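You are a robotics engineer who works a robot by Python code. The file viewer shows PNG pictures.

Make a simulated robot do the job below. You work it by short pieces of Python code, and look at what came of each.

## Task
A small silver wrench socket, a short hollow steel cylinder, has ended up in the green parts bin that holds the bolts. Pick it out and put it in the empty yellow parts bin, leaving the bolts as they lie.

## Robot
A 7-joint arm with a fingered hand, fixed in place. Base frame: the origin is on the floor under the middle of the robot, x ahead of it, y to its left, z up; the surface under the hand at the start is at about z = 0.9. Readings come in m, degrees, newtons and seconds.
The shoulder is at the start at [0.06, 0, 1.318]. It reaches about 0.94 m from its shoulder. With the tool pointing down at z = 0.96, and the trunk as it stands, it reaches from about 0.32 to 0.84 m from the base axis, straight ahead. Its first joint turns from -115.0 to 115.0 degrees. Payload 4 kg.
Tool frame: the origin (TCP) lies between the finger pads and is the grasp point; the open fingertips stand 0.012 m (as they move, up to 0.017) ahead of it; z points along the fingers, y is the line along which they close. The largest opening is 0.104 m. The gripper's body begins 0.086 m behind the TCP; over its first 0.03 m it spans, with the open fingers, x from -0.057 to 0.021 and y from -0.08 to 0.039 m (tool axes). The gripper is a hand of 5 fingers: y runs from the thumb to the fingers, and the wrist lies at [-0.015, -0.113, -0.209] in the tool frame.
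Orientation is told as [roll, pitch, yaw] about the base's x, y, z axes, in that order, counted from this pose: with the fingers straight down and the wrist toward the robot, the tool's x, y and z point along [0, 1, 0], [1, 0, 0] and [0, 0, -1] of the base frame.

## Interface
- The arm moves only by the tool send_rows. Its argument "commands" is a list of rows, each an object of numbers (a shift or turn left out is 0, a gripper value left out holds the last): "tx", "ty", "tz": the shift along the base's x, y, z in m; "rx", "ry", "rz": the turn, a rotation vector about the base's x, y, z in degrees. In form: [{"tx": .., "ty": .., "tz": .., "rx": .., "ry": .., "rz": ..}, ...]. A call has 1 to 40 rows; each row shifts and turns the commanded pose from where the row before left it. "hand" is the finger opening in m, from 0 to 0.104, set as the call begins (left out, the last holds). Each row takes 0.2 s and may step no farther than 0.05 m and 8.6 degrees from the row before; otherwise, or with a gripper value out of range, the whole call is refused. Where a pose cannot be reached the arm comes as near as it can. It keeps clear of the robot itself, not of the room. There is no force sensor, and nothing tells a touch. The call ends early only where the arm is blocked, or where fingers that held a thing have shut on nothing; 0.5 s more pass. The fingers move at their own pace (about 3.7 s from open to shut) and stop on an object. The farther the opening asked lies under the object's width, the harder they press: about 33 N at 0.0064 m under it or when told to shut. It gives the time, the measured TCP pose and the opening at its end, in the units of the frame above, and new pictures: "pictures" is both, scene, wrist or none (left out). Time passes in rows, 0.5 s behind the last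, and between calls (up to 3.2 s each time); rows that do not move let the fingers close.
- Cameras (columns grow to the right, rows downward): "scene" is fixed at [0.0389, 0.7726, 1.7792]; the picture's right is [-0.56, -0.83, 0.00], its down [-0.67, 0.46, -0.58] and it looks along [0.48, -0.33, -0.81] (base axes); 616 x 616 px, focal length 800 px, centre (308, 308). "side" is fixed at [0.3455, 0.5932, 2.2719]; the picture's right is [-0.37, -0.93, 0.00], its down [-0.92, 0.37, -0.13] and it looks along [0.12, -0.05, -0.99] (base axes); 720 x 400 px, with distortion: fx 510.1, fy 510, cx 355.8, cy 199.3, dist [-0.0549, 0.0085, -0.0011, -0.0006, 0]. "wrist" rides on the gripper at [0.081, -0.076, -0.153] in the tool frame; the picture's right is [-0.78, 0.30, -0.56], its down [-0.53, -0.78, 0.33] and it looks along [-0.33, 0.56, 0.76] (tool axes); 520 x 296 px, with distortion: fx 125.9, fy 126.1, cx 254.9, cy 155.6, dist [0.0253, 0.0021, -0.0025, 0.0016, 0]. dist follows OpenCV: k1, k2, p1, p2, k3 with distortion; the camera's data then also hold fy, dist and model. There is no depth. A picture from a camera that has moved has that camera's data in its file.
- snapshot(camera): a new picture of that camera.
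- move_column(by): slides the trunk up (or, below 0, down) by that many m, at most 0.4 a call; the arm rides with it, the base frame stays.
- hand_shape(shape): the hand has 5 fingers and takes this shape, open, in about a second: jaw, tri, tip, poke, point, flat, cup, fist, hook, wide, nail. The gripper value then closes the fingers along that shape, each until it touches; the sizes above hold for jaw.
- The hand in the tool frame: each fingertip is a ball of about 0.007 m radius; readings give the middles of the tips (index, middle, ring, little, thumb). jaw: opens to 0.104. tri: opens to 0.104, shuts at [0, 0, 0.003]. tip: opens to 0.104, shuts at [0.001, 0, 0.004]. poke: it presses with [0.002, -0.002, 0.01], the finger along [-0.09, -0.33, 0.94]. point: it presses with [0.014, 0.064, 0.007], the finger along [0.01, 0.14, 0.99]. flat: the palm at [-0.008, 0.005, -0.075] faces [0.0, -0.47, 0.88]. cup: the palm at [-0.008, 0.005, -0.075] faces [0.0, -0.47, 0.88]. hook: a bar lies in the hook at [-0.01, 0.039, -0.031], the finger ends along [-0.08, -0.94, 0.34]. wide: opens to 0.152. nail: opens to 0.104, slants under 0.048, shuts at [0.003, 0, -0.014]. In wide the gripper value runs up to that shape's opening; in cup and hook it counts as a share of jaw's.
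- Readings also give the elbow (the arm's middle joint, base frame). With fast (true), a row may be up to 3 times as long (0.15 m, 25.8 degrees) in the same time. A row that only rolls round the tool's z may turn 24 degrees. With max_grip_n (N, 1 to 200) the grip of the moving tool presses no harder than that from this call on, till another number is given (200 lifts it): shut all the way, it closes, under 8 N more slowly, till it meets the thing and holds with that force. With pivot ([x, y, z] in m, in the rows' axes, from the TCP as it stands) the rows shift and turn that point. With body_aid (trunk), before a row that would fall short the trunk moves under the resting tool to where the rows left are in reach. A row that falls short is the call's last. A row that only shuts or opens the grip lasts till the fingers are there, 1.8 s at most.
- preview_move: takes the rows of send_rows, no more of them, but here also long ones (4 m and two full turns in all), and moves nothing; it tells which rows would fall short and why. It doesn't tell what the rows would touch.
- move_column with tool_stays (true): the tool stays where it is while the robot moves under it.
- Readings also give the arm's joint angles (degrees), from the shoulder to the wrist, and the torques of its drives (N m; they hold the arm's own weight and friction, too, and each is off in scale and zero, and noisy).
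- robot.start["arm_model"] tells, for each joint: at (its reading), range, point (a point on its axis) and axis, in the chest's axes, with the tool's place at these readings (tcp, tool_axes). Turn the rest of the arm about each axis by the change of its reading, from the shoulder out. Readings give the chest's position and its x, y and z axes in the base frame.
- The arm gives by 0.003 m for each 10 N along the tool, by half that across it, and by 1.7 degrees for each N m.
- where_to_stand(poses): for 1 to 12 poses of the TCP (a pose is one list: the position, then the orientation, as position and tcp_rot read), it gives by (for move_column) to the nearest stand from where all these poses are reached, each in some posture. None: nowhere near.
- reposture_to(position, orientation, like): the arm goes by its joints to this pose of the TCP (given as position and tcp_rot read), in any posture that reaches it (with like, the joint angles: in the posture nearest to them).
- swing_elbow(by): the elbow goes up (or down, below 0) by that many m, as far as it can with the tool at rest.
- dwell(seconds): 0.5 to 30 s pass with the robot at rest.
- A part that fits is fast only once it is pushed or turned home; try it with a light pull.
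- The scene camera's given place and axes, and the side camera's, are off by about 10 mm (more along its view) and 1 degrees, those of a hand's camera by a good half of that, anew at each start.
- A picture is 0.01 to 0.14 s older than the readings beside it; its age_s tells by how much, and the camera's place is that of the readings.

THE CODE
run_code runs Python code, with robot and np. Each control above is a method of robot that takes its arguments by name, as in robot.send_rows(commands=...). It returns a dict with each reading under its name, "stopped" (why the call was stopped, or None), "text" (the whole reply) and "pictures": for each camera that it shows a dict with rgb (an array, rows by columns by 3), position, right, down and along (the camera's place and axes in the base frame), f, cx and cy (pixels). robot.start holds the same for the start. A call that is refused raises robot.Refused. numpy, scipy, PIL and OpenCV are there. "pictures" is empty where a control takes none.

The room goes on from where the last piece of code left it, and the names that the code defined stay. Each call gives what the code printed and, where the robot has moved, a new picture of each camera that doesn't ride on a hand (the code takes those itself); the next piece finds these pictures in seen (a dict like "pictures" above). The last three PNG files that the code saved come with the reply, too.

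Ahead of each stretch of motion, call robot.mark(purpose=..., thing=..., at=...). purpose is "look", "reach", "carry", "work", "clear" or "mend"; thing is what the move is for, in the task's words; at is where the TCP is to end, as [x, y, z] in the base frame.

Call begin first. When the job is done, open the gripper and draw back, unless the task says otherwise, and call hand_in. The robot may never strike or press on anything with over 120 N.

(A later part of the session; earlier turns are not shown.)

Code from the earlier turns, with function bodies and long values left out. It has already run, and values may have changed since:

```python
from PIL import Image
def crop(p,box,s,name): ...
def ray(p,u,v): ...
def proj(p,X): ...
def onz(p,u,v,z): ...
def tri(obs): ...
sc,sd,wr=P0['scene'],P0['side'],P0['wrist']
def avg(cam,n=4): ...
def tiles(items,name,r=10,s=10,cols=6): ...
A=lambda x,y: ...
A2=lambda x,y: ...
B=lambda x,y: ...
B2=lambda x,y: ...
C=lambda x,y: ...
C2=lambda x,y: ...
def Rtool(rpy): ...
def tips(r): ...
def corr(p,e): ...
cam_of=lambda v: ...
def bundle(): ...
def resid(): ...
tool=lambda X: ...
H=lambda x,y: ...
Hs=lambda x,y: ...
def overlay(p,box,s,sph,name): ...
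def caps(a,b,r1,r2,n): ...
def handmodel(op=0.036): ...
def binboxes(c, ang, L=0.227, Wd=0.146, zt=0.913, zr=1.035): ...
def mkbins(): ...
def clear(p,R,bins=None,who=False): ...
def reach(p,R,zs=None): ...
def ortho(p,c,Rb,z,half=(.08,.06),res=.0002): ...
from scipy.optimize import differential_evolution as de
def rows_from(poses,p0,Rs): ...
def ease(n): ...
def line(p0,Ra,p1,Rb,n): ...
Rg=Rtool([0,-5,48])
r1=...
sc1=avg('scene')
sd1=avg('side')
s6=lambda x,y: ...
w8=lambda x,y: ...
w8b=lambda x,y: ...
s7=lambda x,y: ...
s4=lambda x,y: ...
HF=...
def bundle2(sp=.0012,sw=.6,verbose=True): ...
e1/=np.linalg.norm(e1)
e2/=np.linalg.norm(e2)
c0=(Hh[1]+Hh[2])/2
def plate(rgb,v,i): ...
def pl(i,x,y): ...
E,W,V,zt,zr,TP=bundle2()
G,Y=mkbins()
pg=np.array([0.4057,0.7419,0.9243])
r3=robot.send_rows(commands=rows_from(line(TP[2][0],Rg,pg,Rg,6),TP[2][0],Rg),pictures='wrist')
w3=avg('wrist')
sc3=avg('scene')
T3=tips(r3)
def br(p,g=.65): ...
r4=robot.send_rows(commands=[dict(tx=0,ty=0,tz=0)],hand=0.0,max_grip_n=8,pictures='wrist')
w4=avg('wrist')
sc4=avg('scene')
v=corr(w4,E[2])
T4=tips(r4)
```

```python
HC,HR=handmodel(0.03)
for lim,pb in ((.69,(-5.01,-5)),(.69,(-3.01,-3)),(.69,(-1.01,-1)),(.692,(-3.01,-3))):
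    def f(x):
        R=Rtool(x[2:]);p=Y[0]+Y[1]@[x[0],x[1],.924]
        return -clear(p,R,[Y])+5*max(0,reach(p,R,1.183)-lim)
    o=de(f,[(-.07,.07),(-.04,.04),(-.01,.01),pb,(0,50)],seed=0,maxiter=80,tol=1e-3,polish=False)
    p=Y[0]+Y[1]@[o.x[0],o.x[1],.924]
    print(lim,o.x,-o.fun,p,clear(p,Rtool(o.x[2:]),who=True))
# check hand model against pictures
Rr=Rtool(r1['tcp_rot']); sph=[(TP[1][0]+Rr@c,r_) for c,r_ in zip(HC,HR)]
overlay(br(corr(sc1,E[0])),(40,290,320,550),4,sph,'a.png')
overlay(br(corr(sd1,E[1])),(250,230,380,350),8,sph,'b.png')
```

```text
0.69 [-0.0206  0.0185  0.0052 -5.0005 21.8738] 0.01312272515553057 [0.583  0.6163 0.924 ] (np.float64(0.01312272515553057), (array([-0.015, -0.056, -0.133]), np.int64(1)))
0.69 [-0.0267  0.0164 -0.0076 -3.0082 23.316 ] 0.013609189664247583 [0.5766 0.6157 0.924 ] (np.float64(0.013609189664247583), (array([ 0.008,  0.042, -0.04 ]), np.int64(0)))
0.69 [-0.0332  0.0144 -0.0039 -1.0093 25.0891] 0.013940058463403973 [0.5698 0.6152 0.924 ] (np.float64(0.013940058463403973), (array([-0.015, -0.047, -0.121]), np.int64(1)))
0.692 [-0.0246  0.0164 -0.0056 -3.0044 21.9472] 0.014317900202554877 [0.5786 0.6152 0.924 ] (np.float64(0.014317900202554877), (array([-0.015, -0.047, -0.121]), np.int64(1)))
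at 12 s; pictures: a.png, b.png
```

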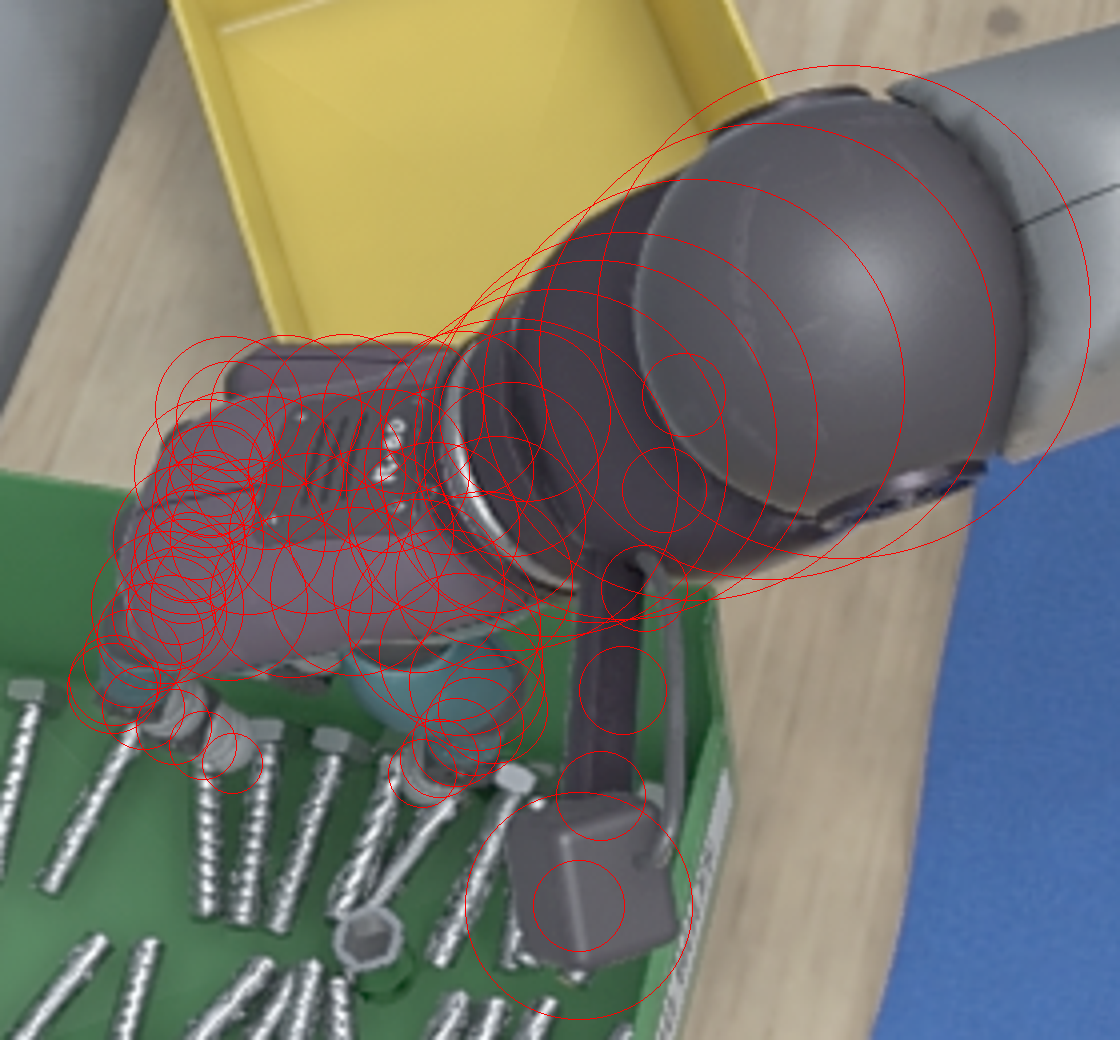

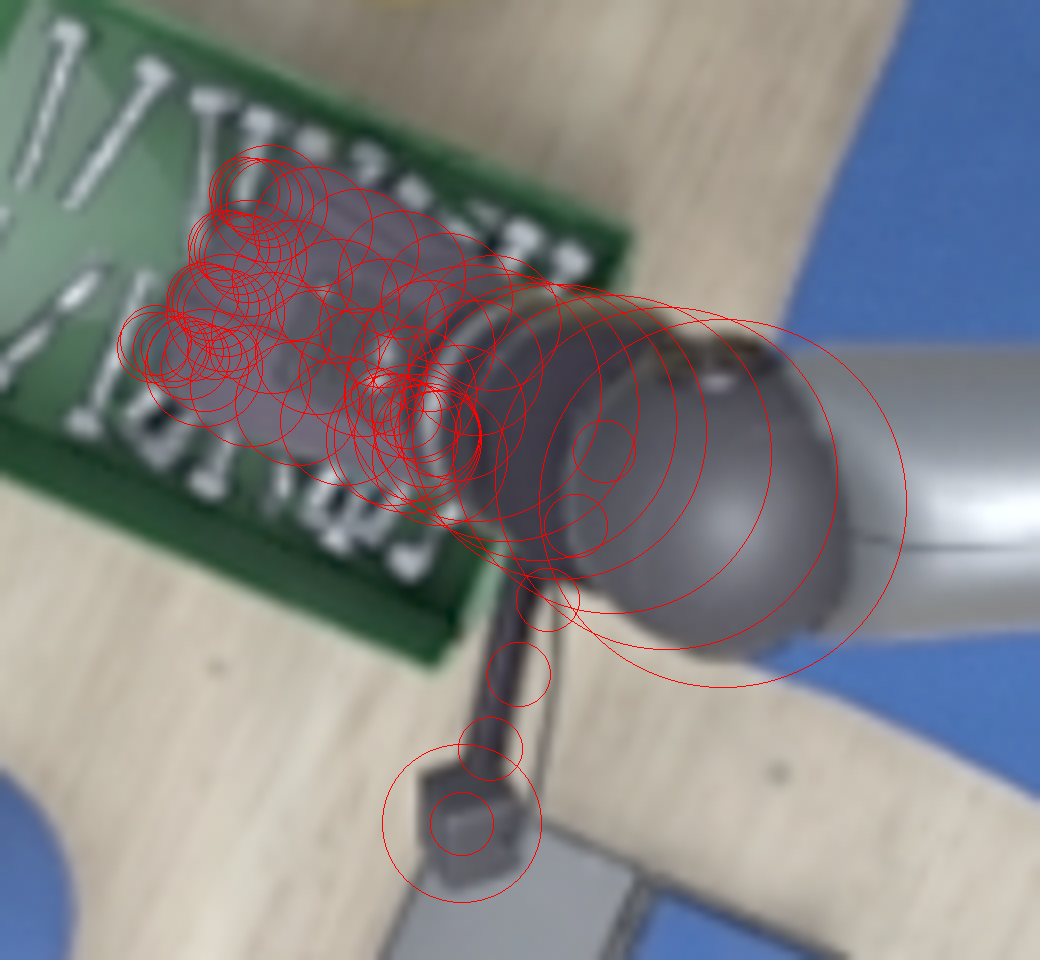

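```python
from scipy.interpolate import PchipInterpolator
Ry=Rtool([0,-4,23]); py=np.array([0.580,0.617,0.924])
p0=np.array([0.4063,0.7413,0.9236])
WP=np.array([[*p0,-5,48],[.4063,.7413,.932,-5,48],[.406,.741,.96,-5,48],[.403,.735,1.04,-5,48],[.43,.714,1.083,-5,45],[.49,.672,1.09,-4.6,36],[.55,.628,1.081,-4.2,26],[.575,.615,1.04,-4,23],[.580,.617,.965,-4,23]])
tt=np.array([0,2,4.5,8.5,11.5,14,16.5,19.5,25])
f=PchipInterpolator(np.r_[-1,tt,26],np.vstack([WP[0],WP,WP[-1]]))
ps=[(f(t)[:3],Rtool([0,*f(t)[3:]])) for t in range(1,26)]
HC=np.vstack([HC,[0,0,.016]]);HR=np.r_[HR,.013]
cl=[clear(f(t)[:3],Rtool([0,*f(t)[3:]])) for t in np.arange(0,25,.25)]
print(min(cl),np.round(cl[::4],3),max(reach(p,R,1.183) for p,R in ps))
rows=rows_from(ps,p0,Rg)
pv=robot.preview_move(commands=rows+rows_from(line(ps[-1][0],Ry,py,Ry,5),ps[-1][0],Ry)); print(pv['text'])
if 'every row is in reach' in pv['text'] and min(cl)>.01:
    robot.mark(purpose='carry',thing='silver wrench socket to the yellow parts bin',at=[float(v) for v in py])
    r5=robot.send_rows(commands=rows,pictures='wrist'); print(r5['text'])
    w5=avg('wrist'); sc5=avg('scene'); sd5=avg('side')
    crop(br(w5,.8),(130,40,390,296),4,'a.png'); crop(br(sd5,.8),(260,110,400,260),7,'b.png'); crop(br(w5),(210,130,300,215),12,'c.png')
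```

```text
0.01205474050880153 [0.012 0.012 0.012 0.012 0.016 0.018 0.02  0.032 0.049 0.053 0.049 0.046
 0.04  0.038 0.04  0.039 0.049 0.05  0.045 0.038 0.032 0.025 0.019 0.013
 0.012] 0.6916026500101163
every row is in reach
fingertips at the last pose, as now bent (base frame): [[0.591, 0.622, 0.921], [0.577, 0.605, 0.977], [0.579, 0.589, 0.985], [0.582, 0.578, 0.991], [0.567, 0.611, 0.92]]
time_s: 17.7
position: [0.5794, 0.6161, 0.9651]
tcp_rot: [0.0, -3.9, 22.9]
opening: 0.0128
shape: tip
fingertips: [[0.0012, 0.0127, 0.0035], [-0.0077, -0.0018, -0.0594], [-0.0262, -0.0034, -0.066], [-0.037, -0.0051, -0.0701], [0.0011, -0.014, 0.0031]]
joint angles: [-52.5, 78.6, 5.0, 25.3, -35.0, 43.7, 47.7]
joint torques: [-0.03, -27.87, -0.15, -8.31, -0.49, -0.69, 0.02]
elbow: [0.2698, 0.2732, 1.2531]
joints allow a turn about the tool's z of: [10.0, -50.0]
trunk travel left (down, up): [-0.763, 0.227]
chest position: [0.0017, 0.0035, 1.1834]
chest axes: [[1.0, 0.0, -0.0016], [0.0, 1.0, -0.0028], [0.0016, 0.0028, 1.0]]
at 18 s; pictures: scene, side, a.png, b.png, c.png
```

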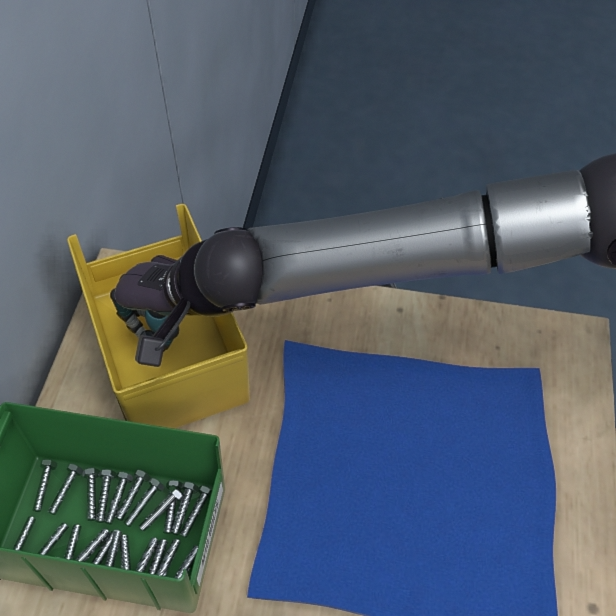

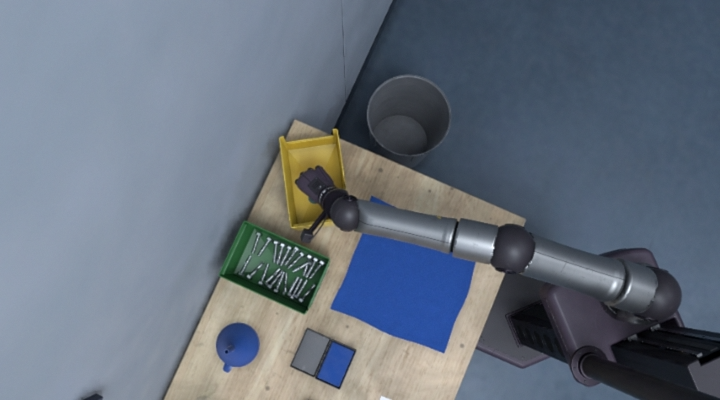

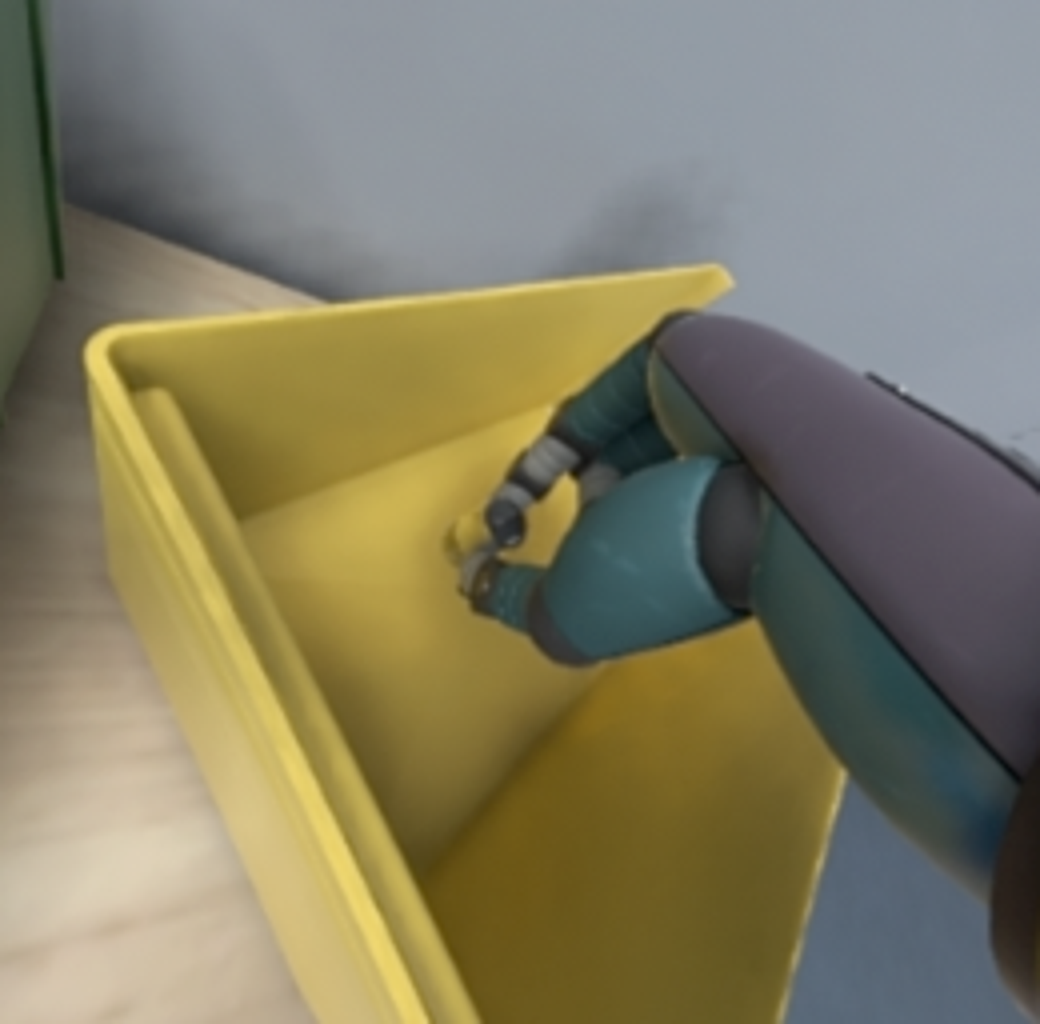

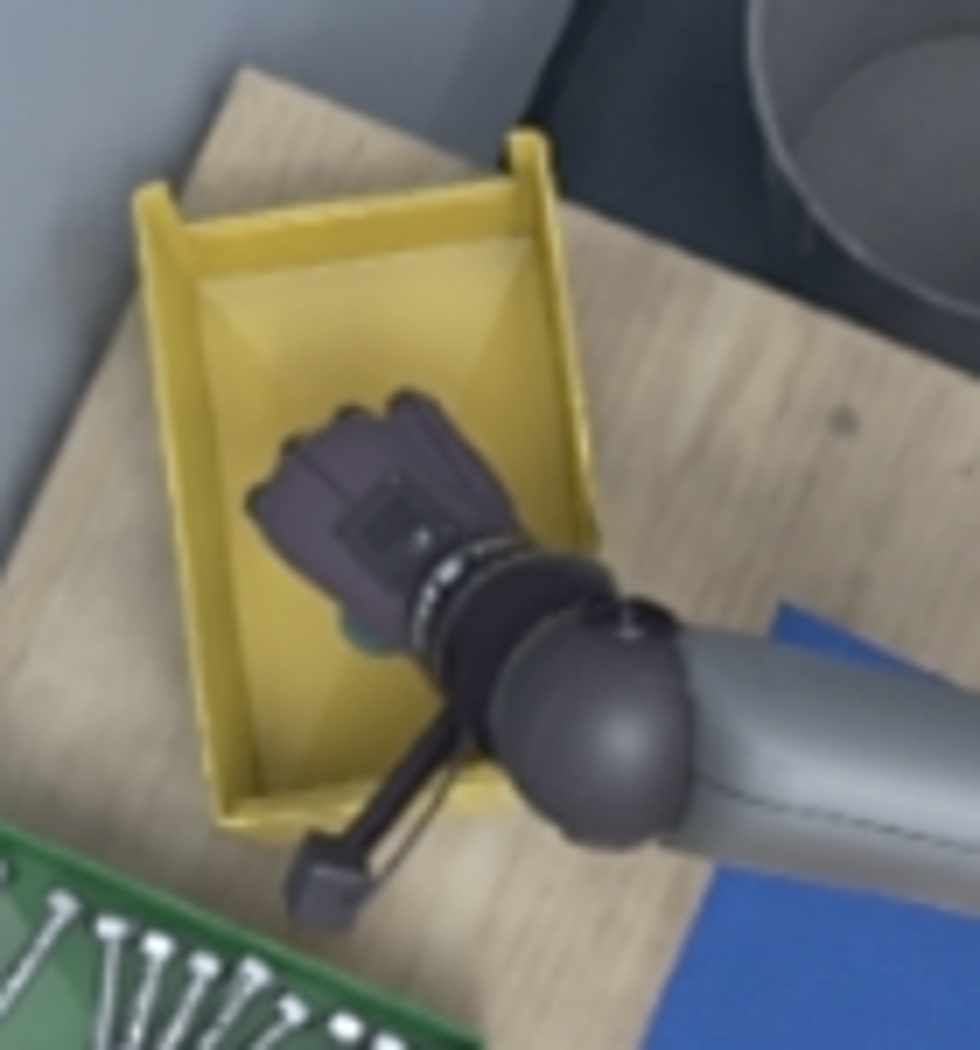

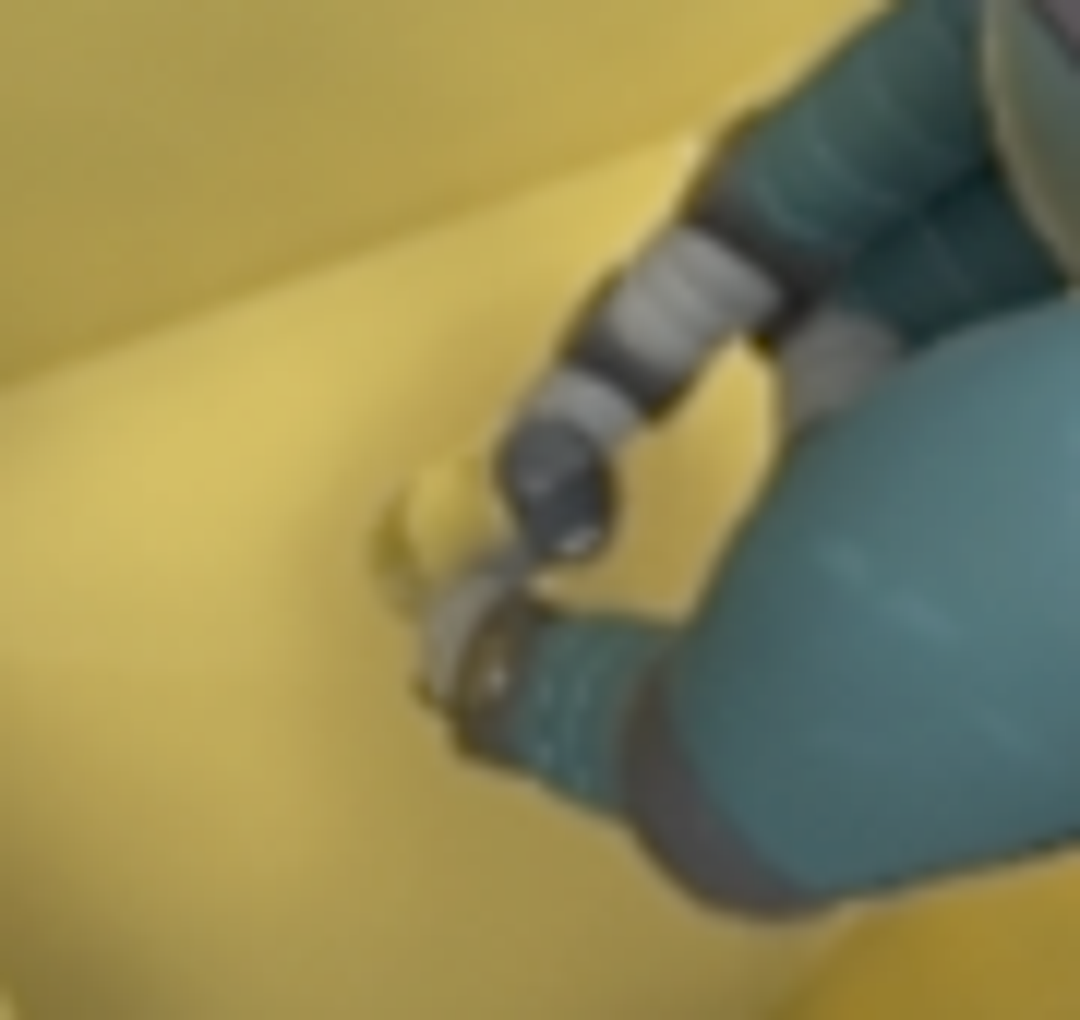

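```python
py=np.array([0.580,0.617,0.9236])
robot.mark(purpose='carry',thing='silver wrench socket to the yellow parts bin',at=[float(v) for v in py])
c5=np.array([0.5797,0.6165,0.9651])
r6=robot.send_rows(commands=rows_from(line(c5,Ry,py,Ry,7),c5,Ry),pictures='wrist'); print(r6['text'])
w6=avg('wrist'); crop(br(w6),(210,130,300,215),10,'c.png')
ims=[[ortho(corr(p,E[i]),G[0],G[1],zt+.008,(.12,.08),.0003) for p in pp] for i,pp in enumerate(((sc,sc5),(sd,sd5)))]
Image.fromarray(np.vstack([np.hstack(r_) for r_ in ims])).save('a.png')
```

```text
time_s: 19.4
position: [0.5802, 0.6157, 0.9243]
tcp_rot: [0.0, -3.9, 22.9]
opening: 0.0128
shape: tip
fingertips: [[0.0012, 0.0127, 0.0035], [-0.0077, -0.0018, -0.0594], [-0.0262, -0.0034, -0.066], [-0.037, -0.0051, -0.0701], [0.0011, -0.014, 0.0031]]
joint angles: [-52.7, 83.1, 4.0, 23.2, -35.3, 41.4, 49.2]
joint torques: [-0.12, -27.85, 0.16, -8.81, -0.39, -0.74, 0.06]
elbow: [0.2689, 0.2784, 1.2258]
joints allow a turn about the tool's z of: [10.0, -50.0]
trunk travel left (down, up): [-0.763, 0.227]
chest position: [0.0017, 0.0035, 1.1834]
chest axes: [[1.0, 0.0, -0.0016], [0.0, 1.0, -0.0028], [0.0016, 0.0028, 1.0]]
at 19 s; pictures: scene, side, c.png, a.png
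```

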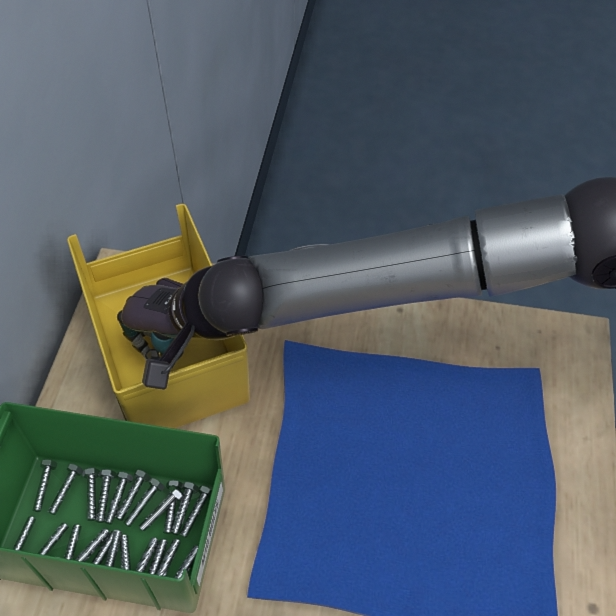

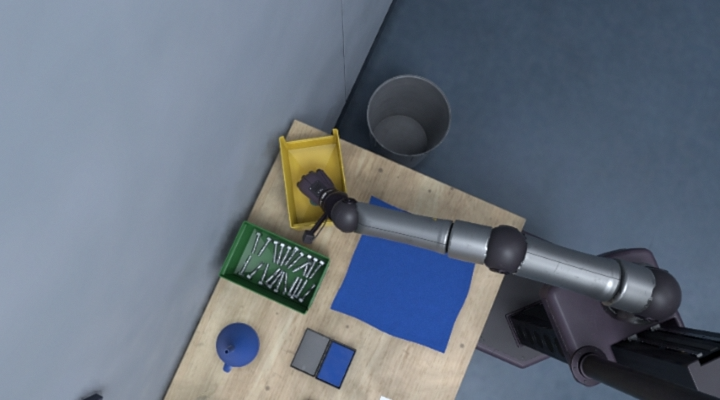

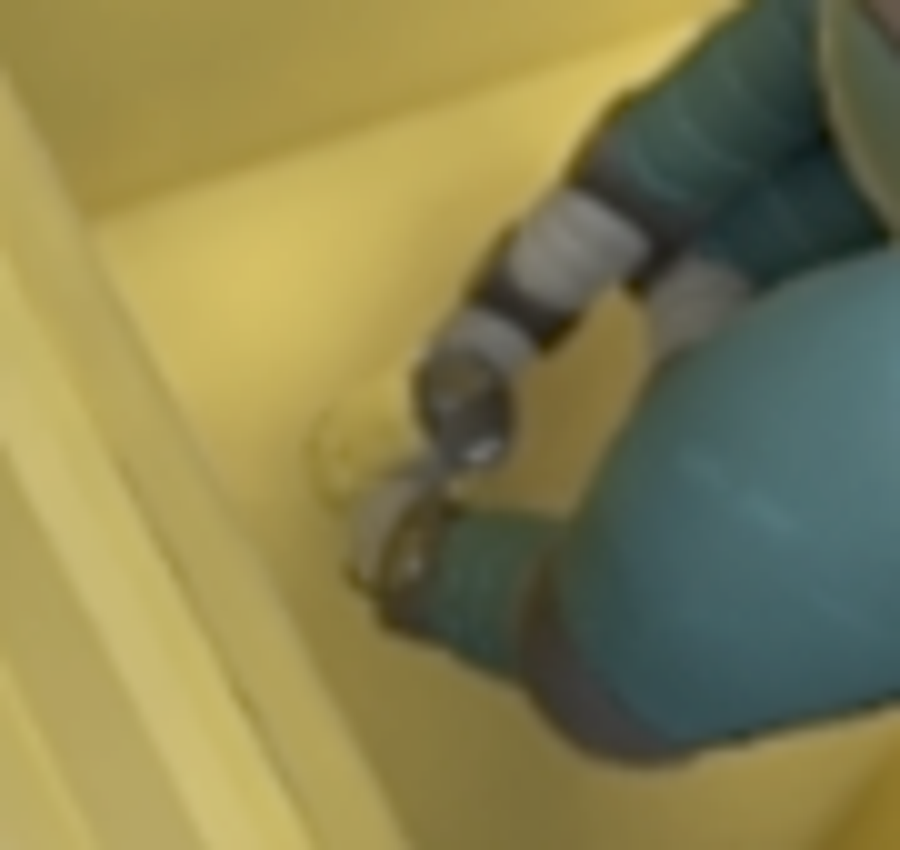

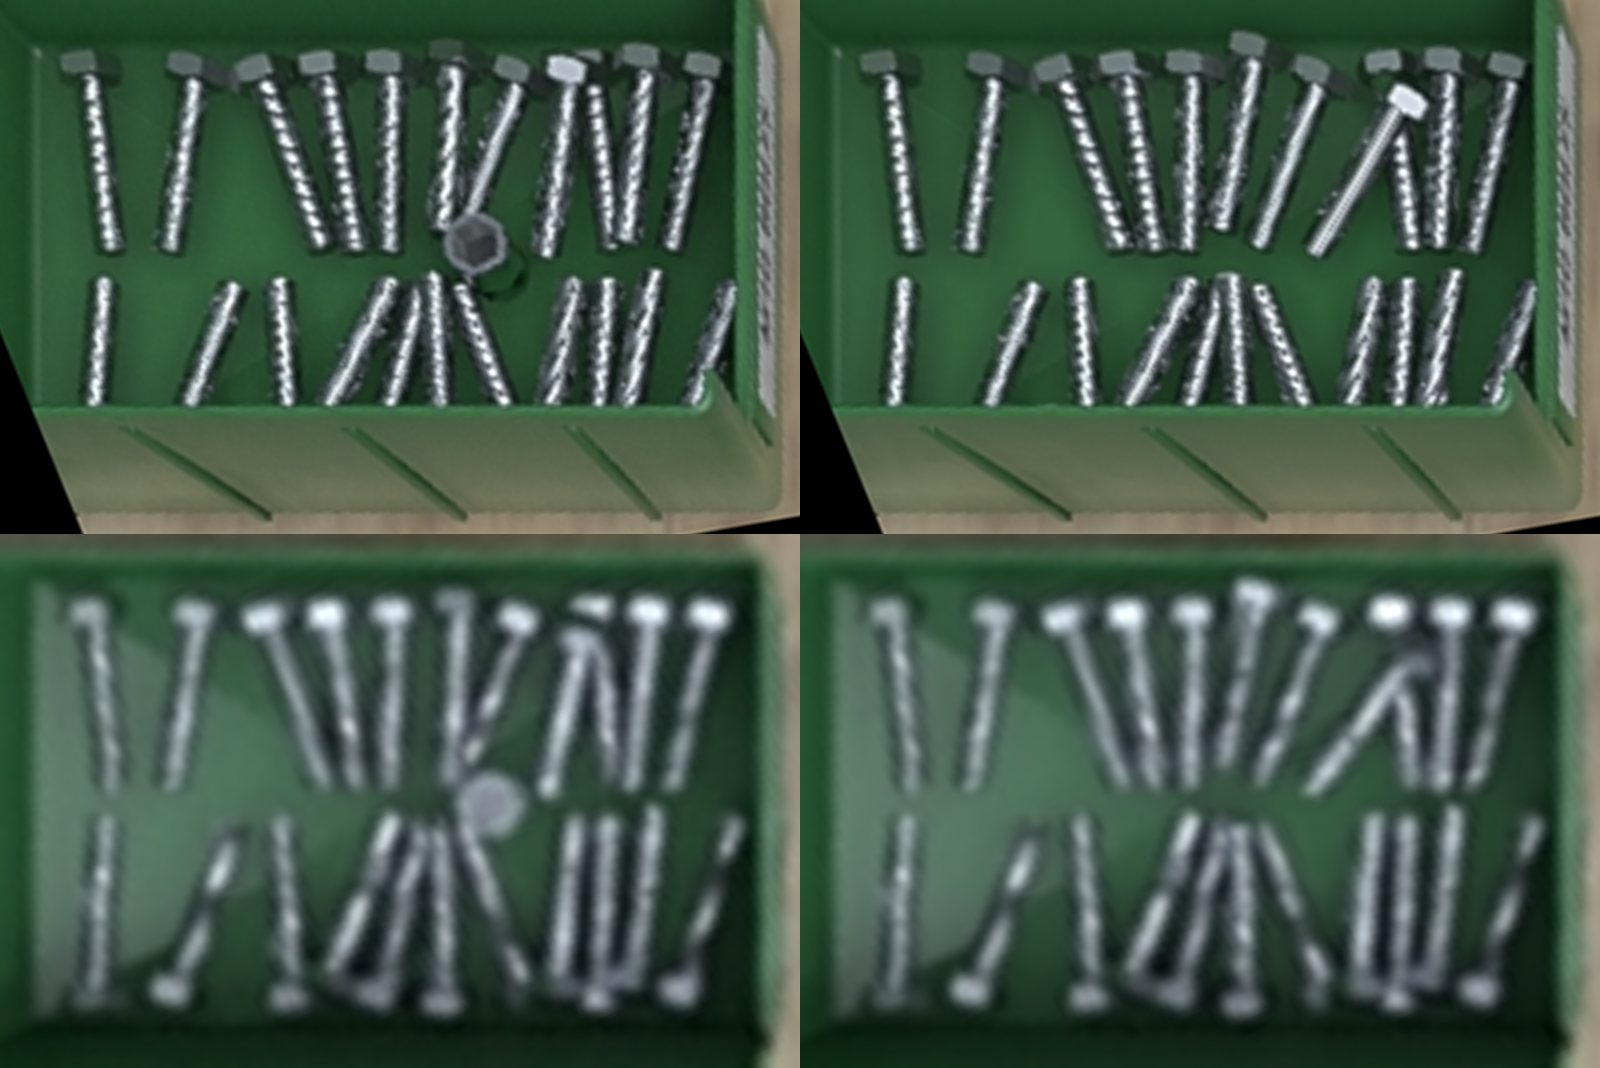

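```python
cb=G[0]+G[1]@[.05,.033,0]
ims=[[ortho(br(corr(p,E[i]),.8),cb,G[1],zt+.008,(.035,.04),.000125) for p in pp] for i,pp in enumerate(((sc,sc5),(sd,sd5)))]
Image.fromarray(np.hstack(ims[0])).save('a.png');Image.fromarray(np.hstack(ims[1])).save('b.png')
ims=[ortho(br(p,.7),cb,G[1],zt+.008,(.035,.04),.000125) for p in (V['w1'],V['w2'],corr(w4,E[2]))]
Image.fromarray(np.hstack(ims)).save('c.png');print(ims[0].shape)
```

```text
(640, 560, 3)
at 19 s; pictures: a.png, b.png, c.png
```

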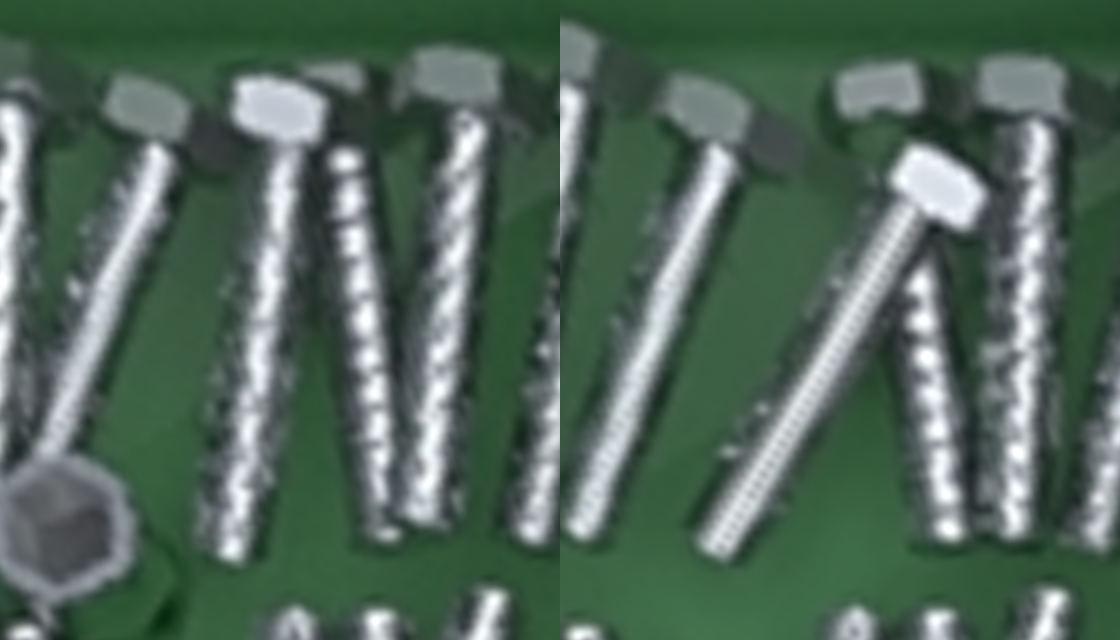

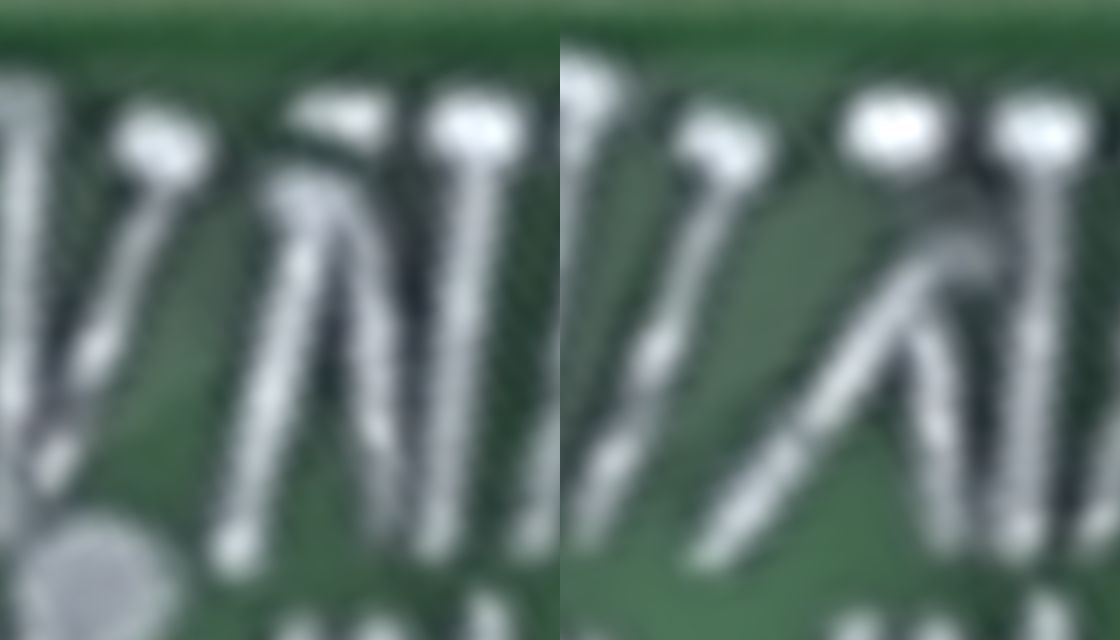

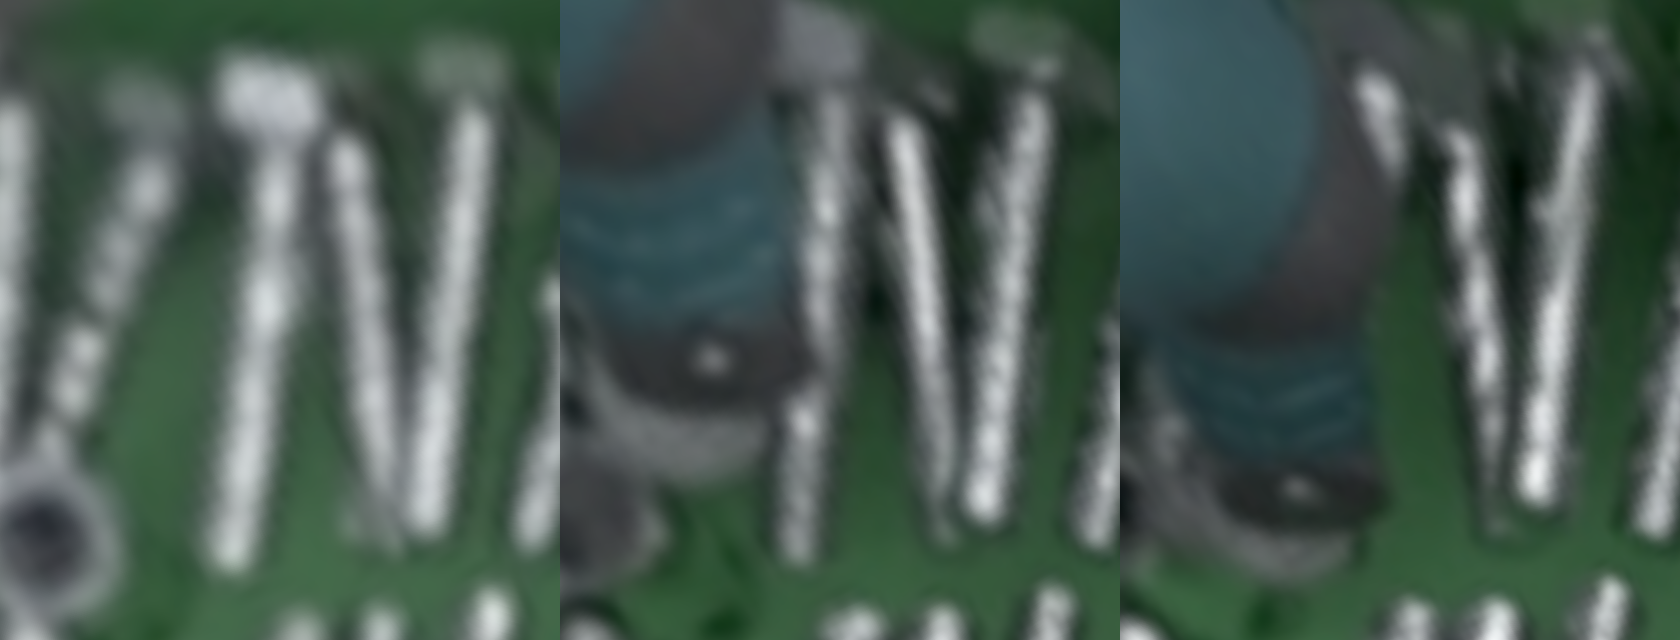

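```python
def op(x,y): return np.array([cb[0],cb[1],zt+.008])+G[1]@[-.035+x*.000125,.04-y*.000125,0]
def ridge(img,a,b,hw=28):
    g=img[...,0].astype(float); P=[]
    for y in range(b[1]+15,a[1]-15,4):
        x0=int(a[0]+(b[0]-a[0])*(y-a[1])/(b[1]-a[1])); s=g[y,x0-hw:x0+hw+1]; w_=np.maximum(s-.75*s.max(),0)
        P.append((y,x0-hw+(w_*np.arange(len(s))).sum()/w_.sum()))
    k=np.polyfit(*np.array(P).T,1); return (np.polyval(k,a[1]),a[1]),(np.polyval(k,b[1]),b[1])
ds=[]
for pp,ls in (((sc,sd),(((230,550),(288,160)),((233,550),(305,270)))),((sc5,sd5),(((155,545),(340,230)),((150,557),(335,315))))):
    ns=[]
    for i,(p,l) in enumerate(zip(pp,ls)):
        v=corr(p,E[i]); a,b=ridge(ortho(v,cb,G[1],zt+.008,(.035,.04),.000125),*l)
        ns.append(np.cross(op(*a)-v['position'],op(*b)-v['position']))
    d=np.cross(*ns); d=d/np.linalg.norm(d)@G[1]; d*=np.sign(d[1]); ds.append(d)
    print(d,'yaw',np.degrees(np.arctan2(d[0],d[1])),'elev',np.degrees(np.arcsin(d[2])))
print('turn',np.degrees(np.arccos(ds[0]@ds[1])))
```

```text
[0.2411 0.8933 0.3793] yaw 15.102848374807015 elev 22.290381065819318
[0.5779 0.7475 0.3276] yaw 37.70739057340789 elev 19.123795336483237
turn 21.35909167382609
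at 19 s; pictures: none, as the robot has not moved
```

```python
pe=np.array([0.49,0.53,1.125])
robot.mark(purpose='clear',thing='silver wrench socket in the yellow parts bin',at=[float(v) for v in pe])
HC,HR=handmodel(0.032)
WP=np.array([py,py+[0,0,.035],[.576,.615,1.035],[.55,.59,1.095],pe]); tt=np.array([0,3.5,7.5,10.5,15])
f=PchipInterpolator(np.r_[-1,tt,16],np.vstack([WP[0],WP,WP[-1]]))
ps=[(f(t),Ry) for t in range(1,16)]
mc=min(clear(f(t),Ry) for t in np.arange(0,15,.25)); print(mc,max(reach(p,R,1.183) for p,R in ps))
assert mc>.008
r7=robot.send_rows(commands=[dict(tx=0,ty=0,tz=0)],hand=0.032); print(r7['opening'],r7['stopped'])
if r7['opening']>0.026:
    r8=robot.send_rows(commands=rows_from(ps,py,Ry),pictures='wrist'); print(r8['text'])
    w8_=avg('wrist'); sc8=avg('scene'); sd8=avg('side')
    crop(w8_,(100,40,360,240),4,'a.png'); crop(sd8,(210,110,380,320),5,'b.png'); crop(sc8,(0,190,300,616),3,'c.png')
```

```text
0.01221363630833599 0.6901424317454198
0.0319 None
time_s: 24.6
position: [0.4901, 0.5305, 1.1248]
tcp_rot: [0.0, -4.1, 23.0]
opening: 0.0324
shape: tip
fingertips: [[0.0004, 0.0228, 0.0039], [-0.0077, -0.0045, -0.0472], [-0.0254, -0.0071, -0.0563], [-0.036, -0.0075, -0.0625], [0.0001, -0.0232, 0.0021]]
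joint angles: [-53.5, 41.5, 3.7, 68.3, -37.7, 40.0, 55.5]
joint torques: [0.42, -21.97, 0.41, -8.21, -0.32, -0.44, -0.05]
elbow: [0.1979, 0.1861, 1.4457]
joints allow a turn about the tool's z of: [70.0, -110.0]
trunk travel left (down, up): [-0.763, 0.227]
chest position: [-0.0, 0.0031, 1.1842]
chest axes: [[1.0, 0.0, -0.0012], [0.0, 1.0, -0.0023], [0.0012, 0.0023, 1.0]]
at 25 s; pictures: scene, side, a.png, b.png, c.png
```

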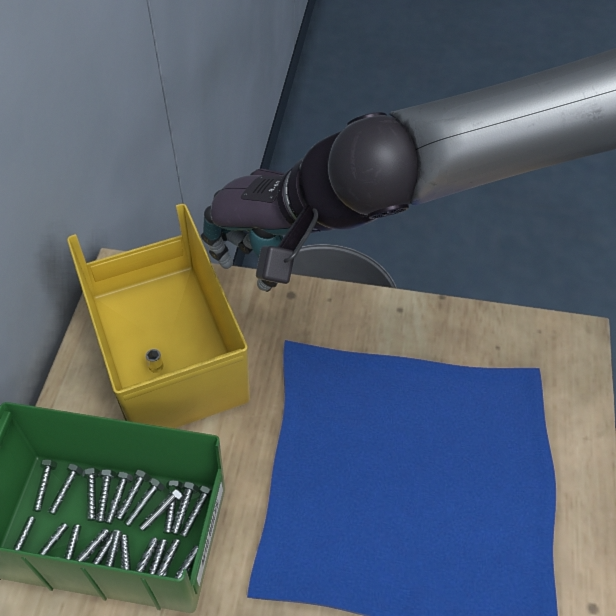

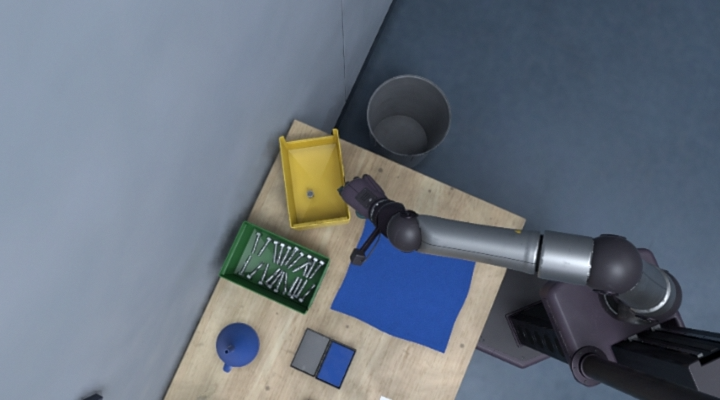

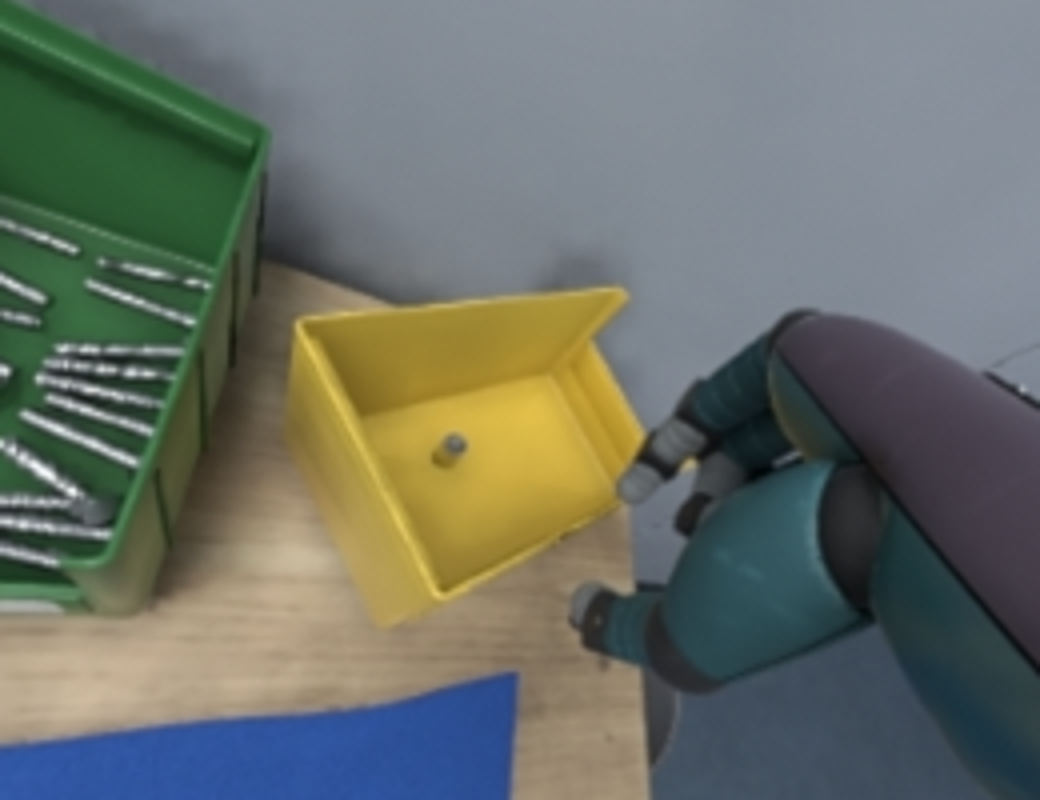

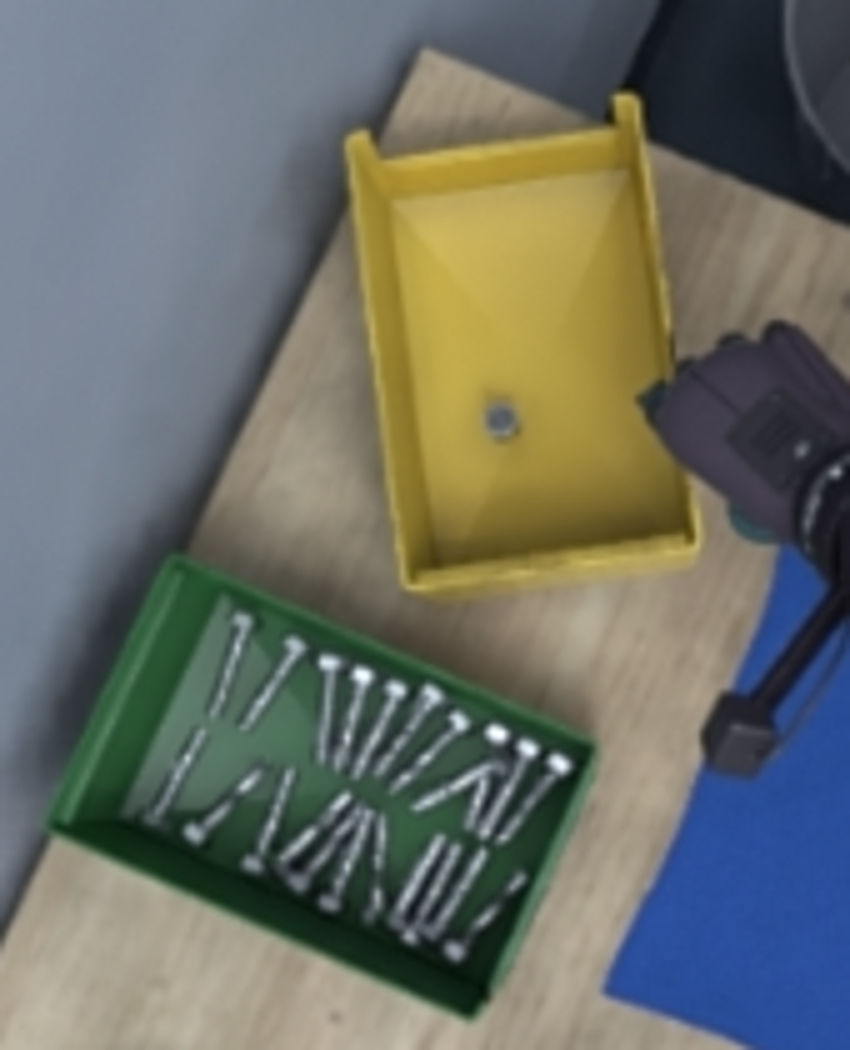

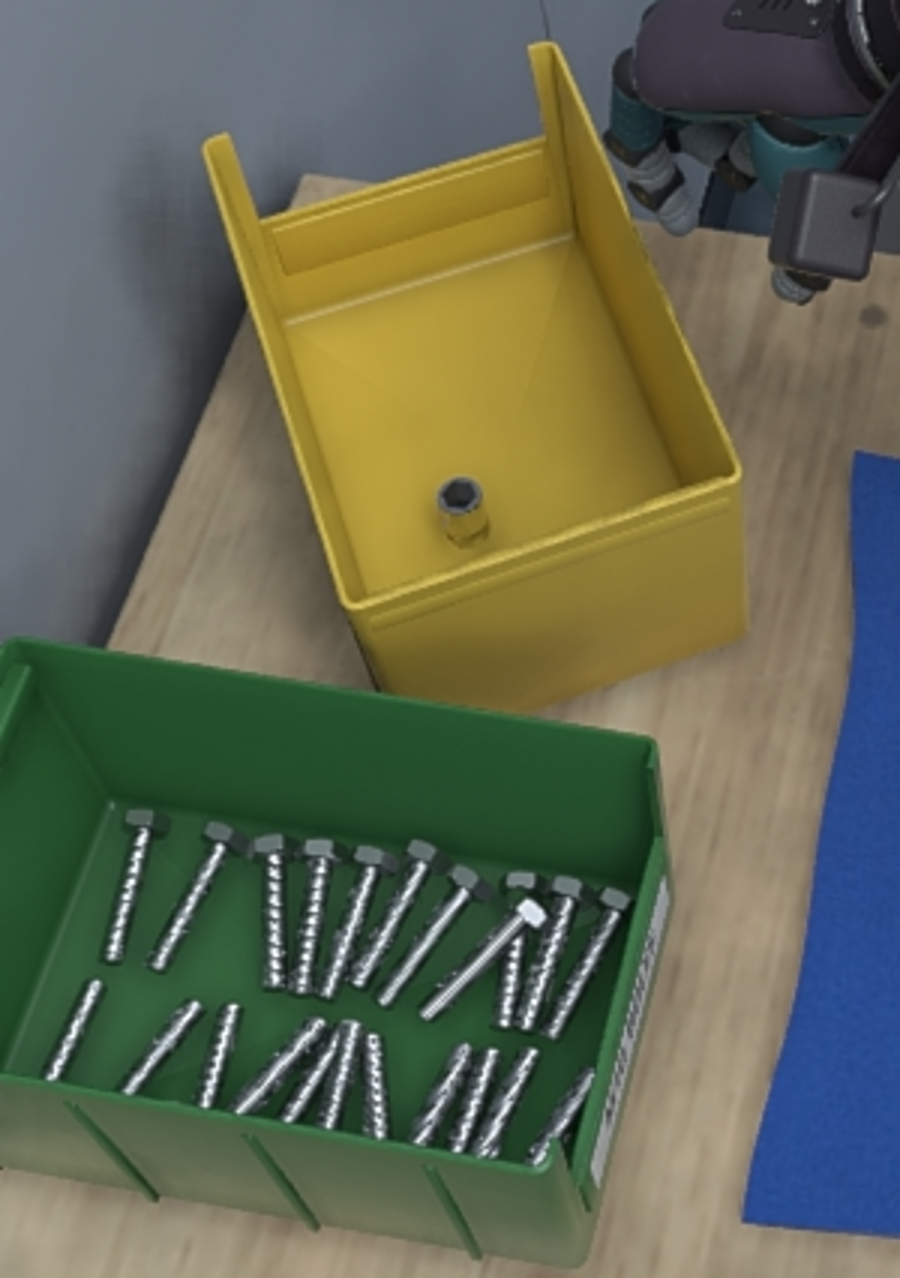

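Request:
hand_in()

```text
Handed in.
```

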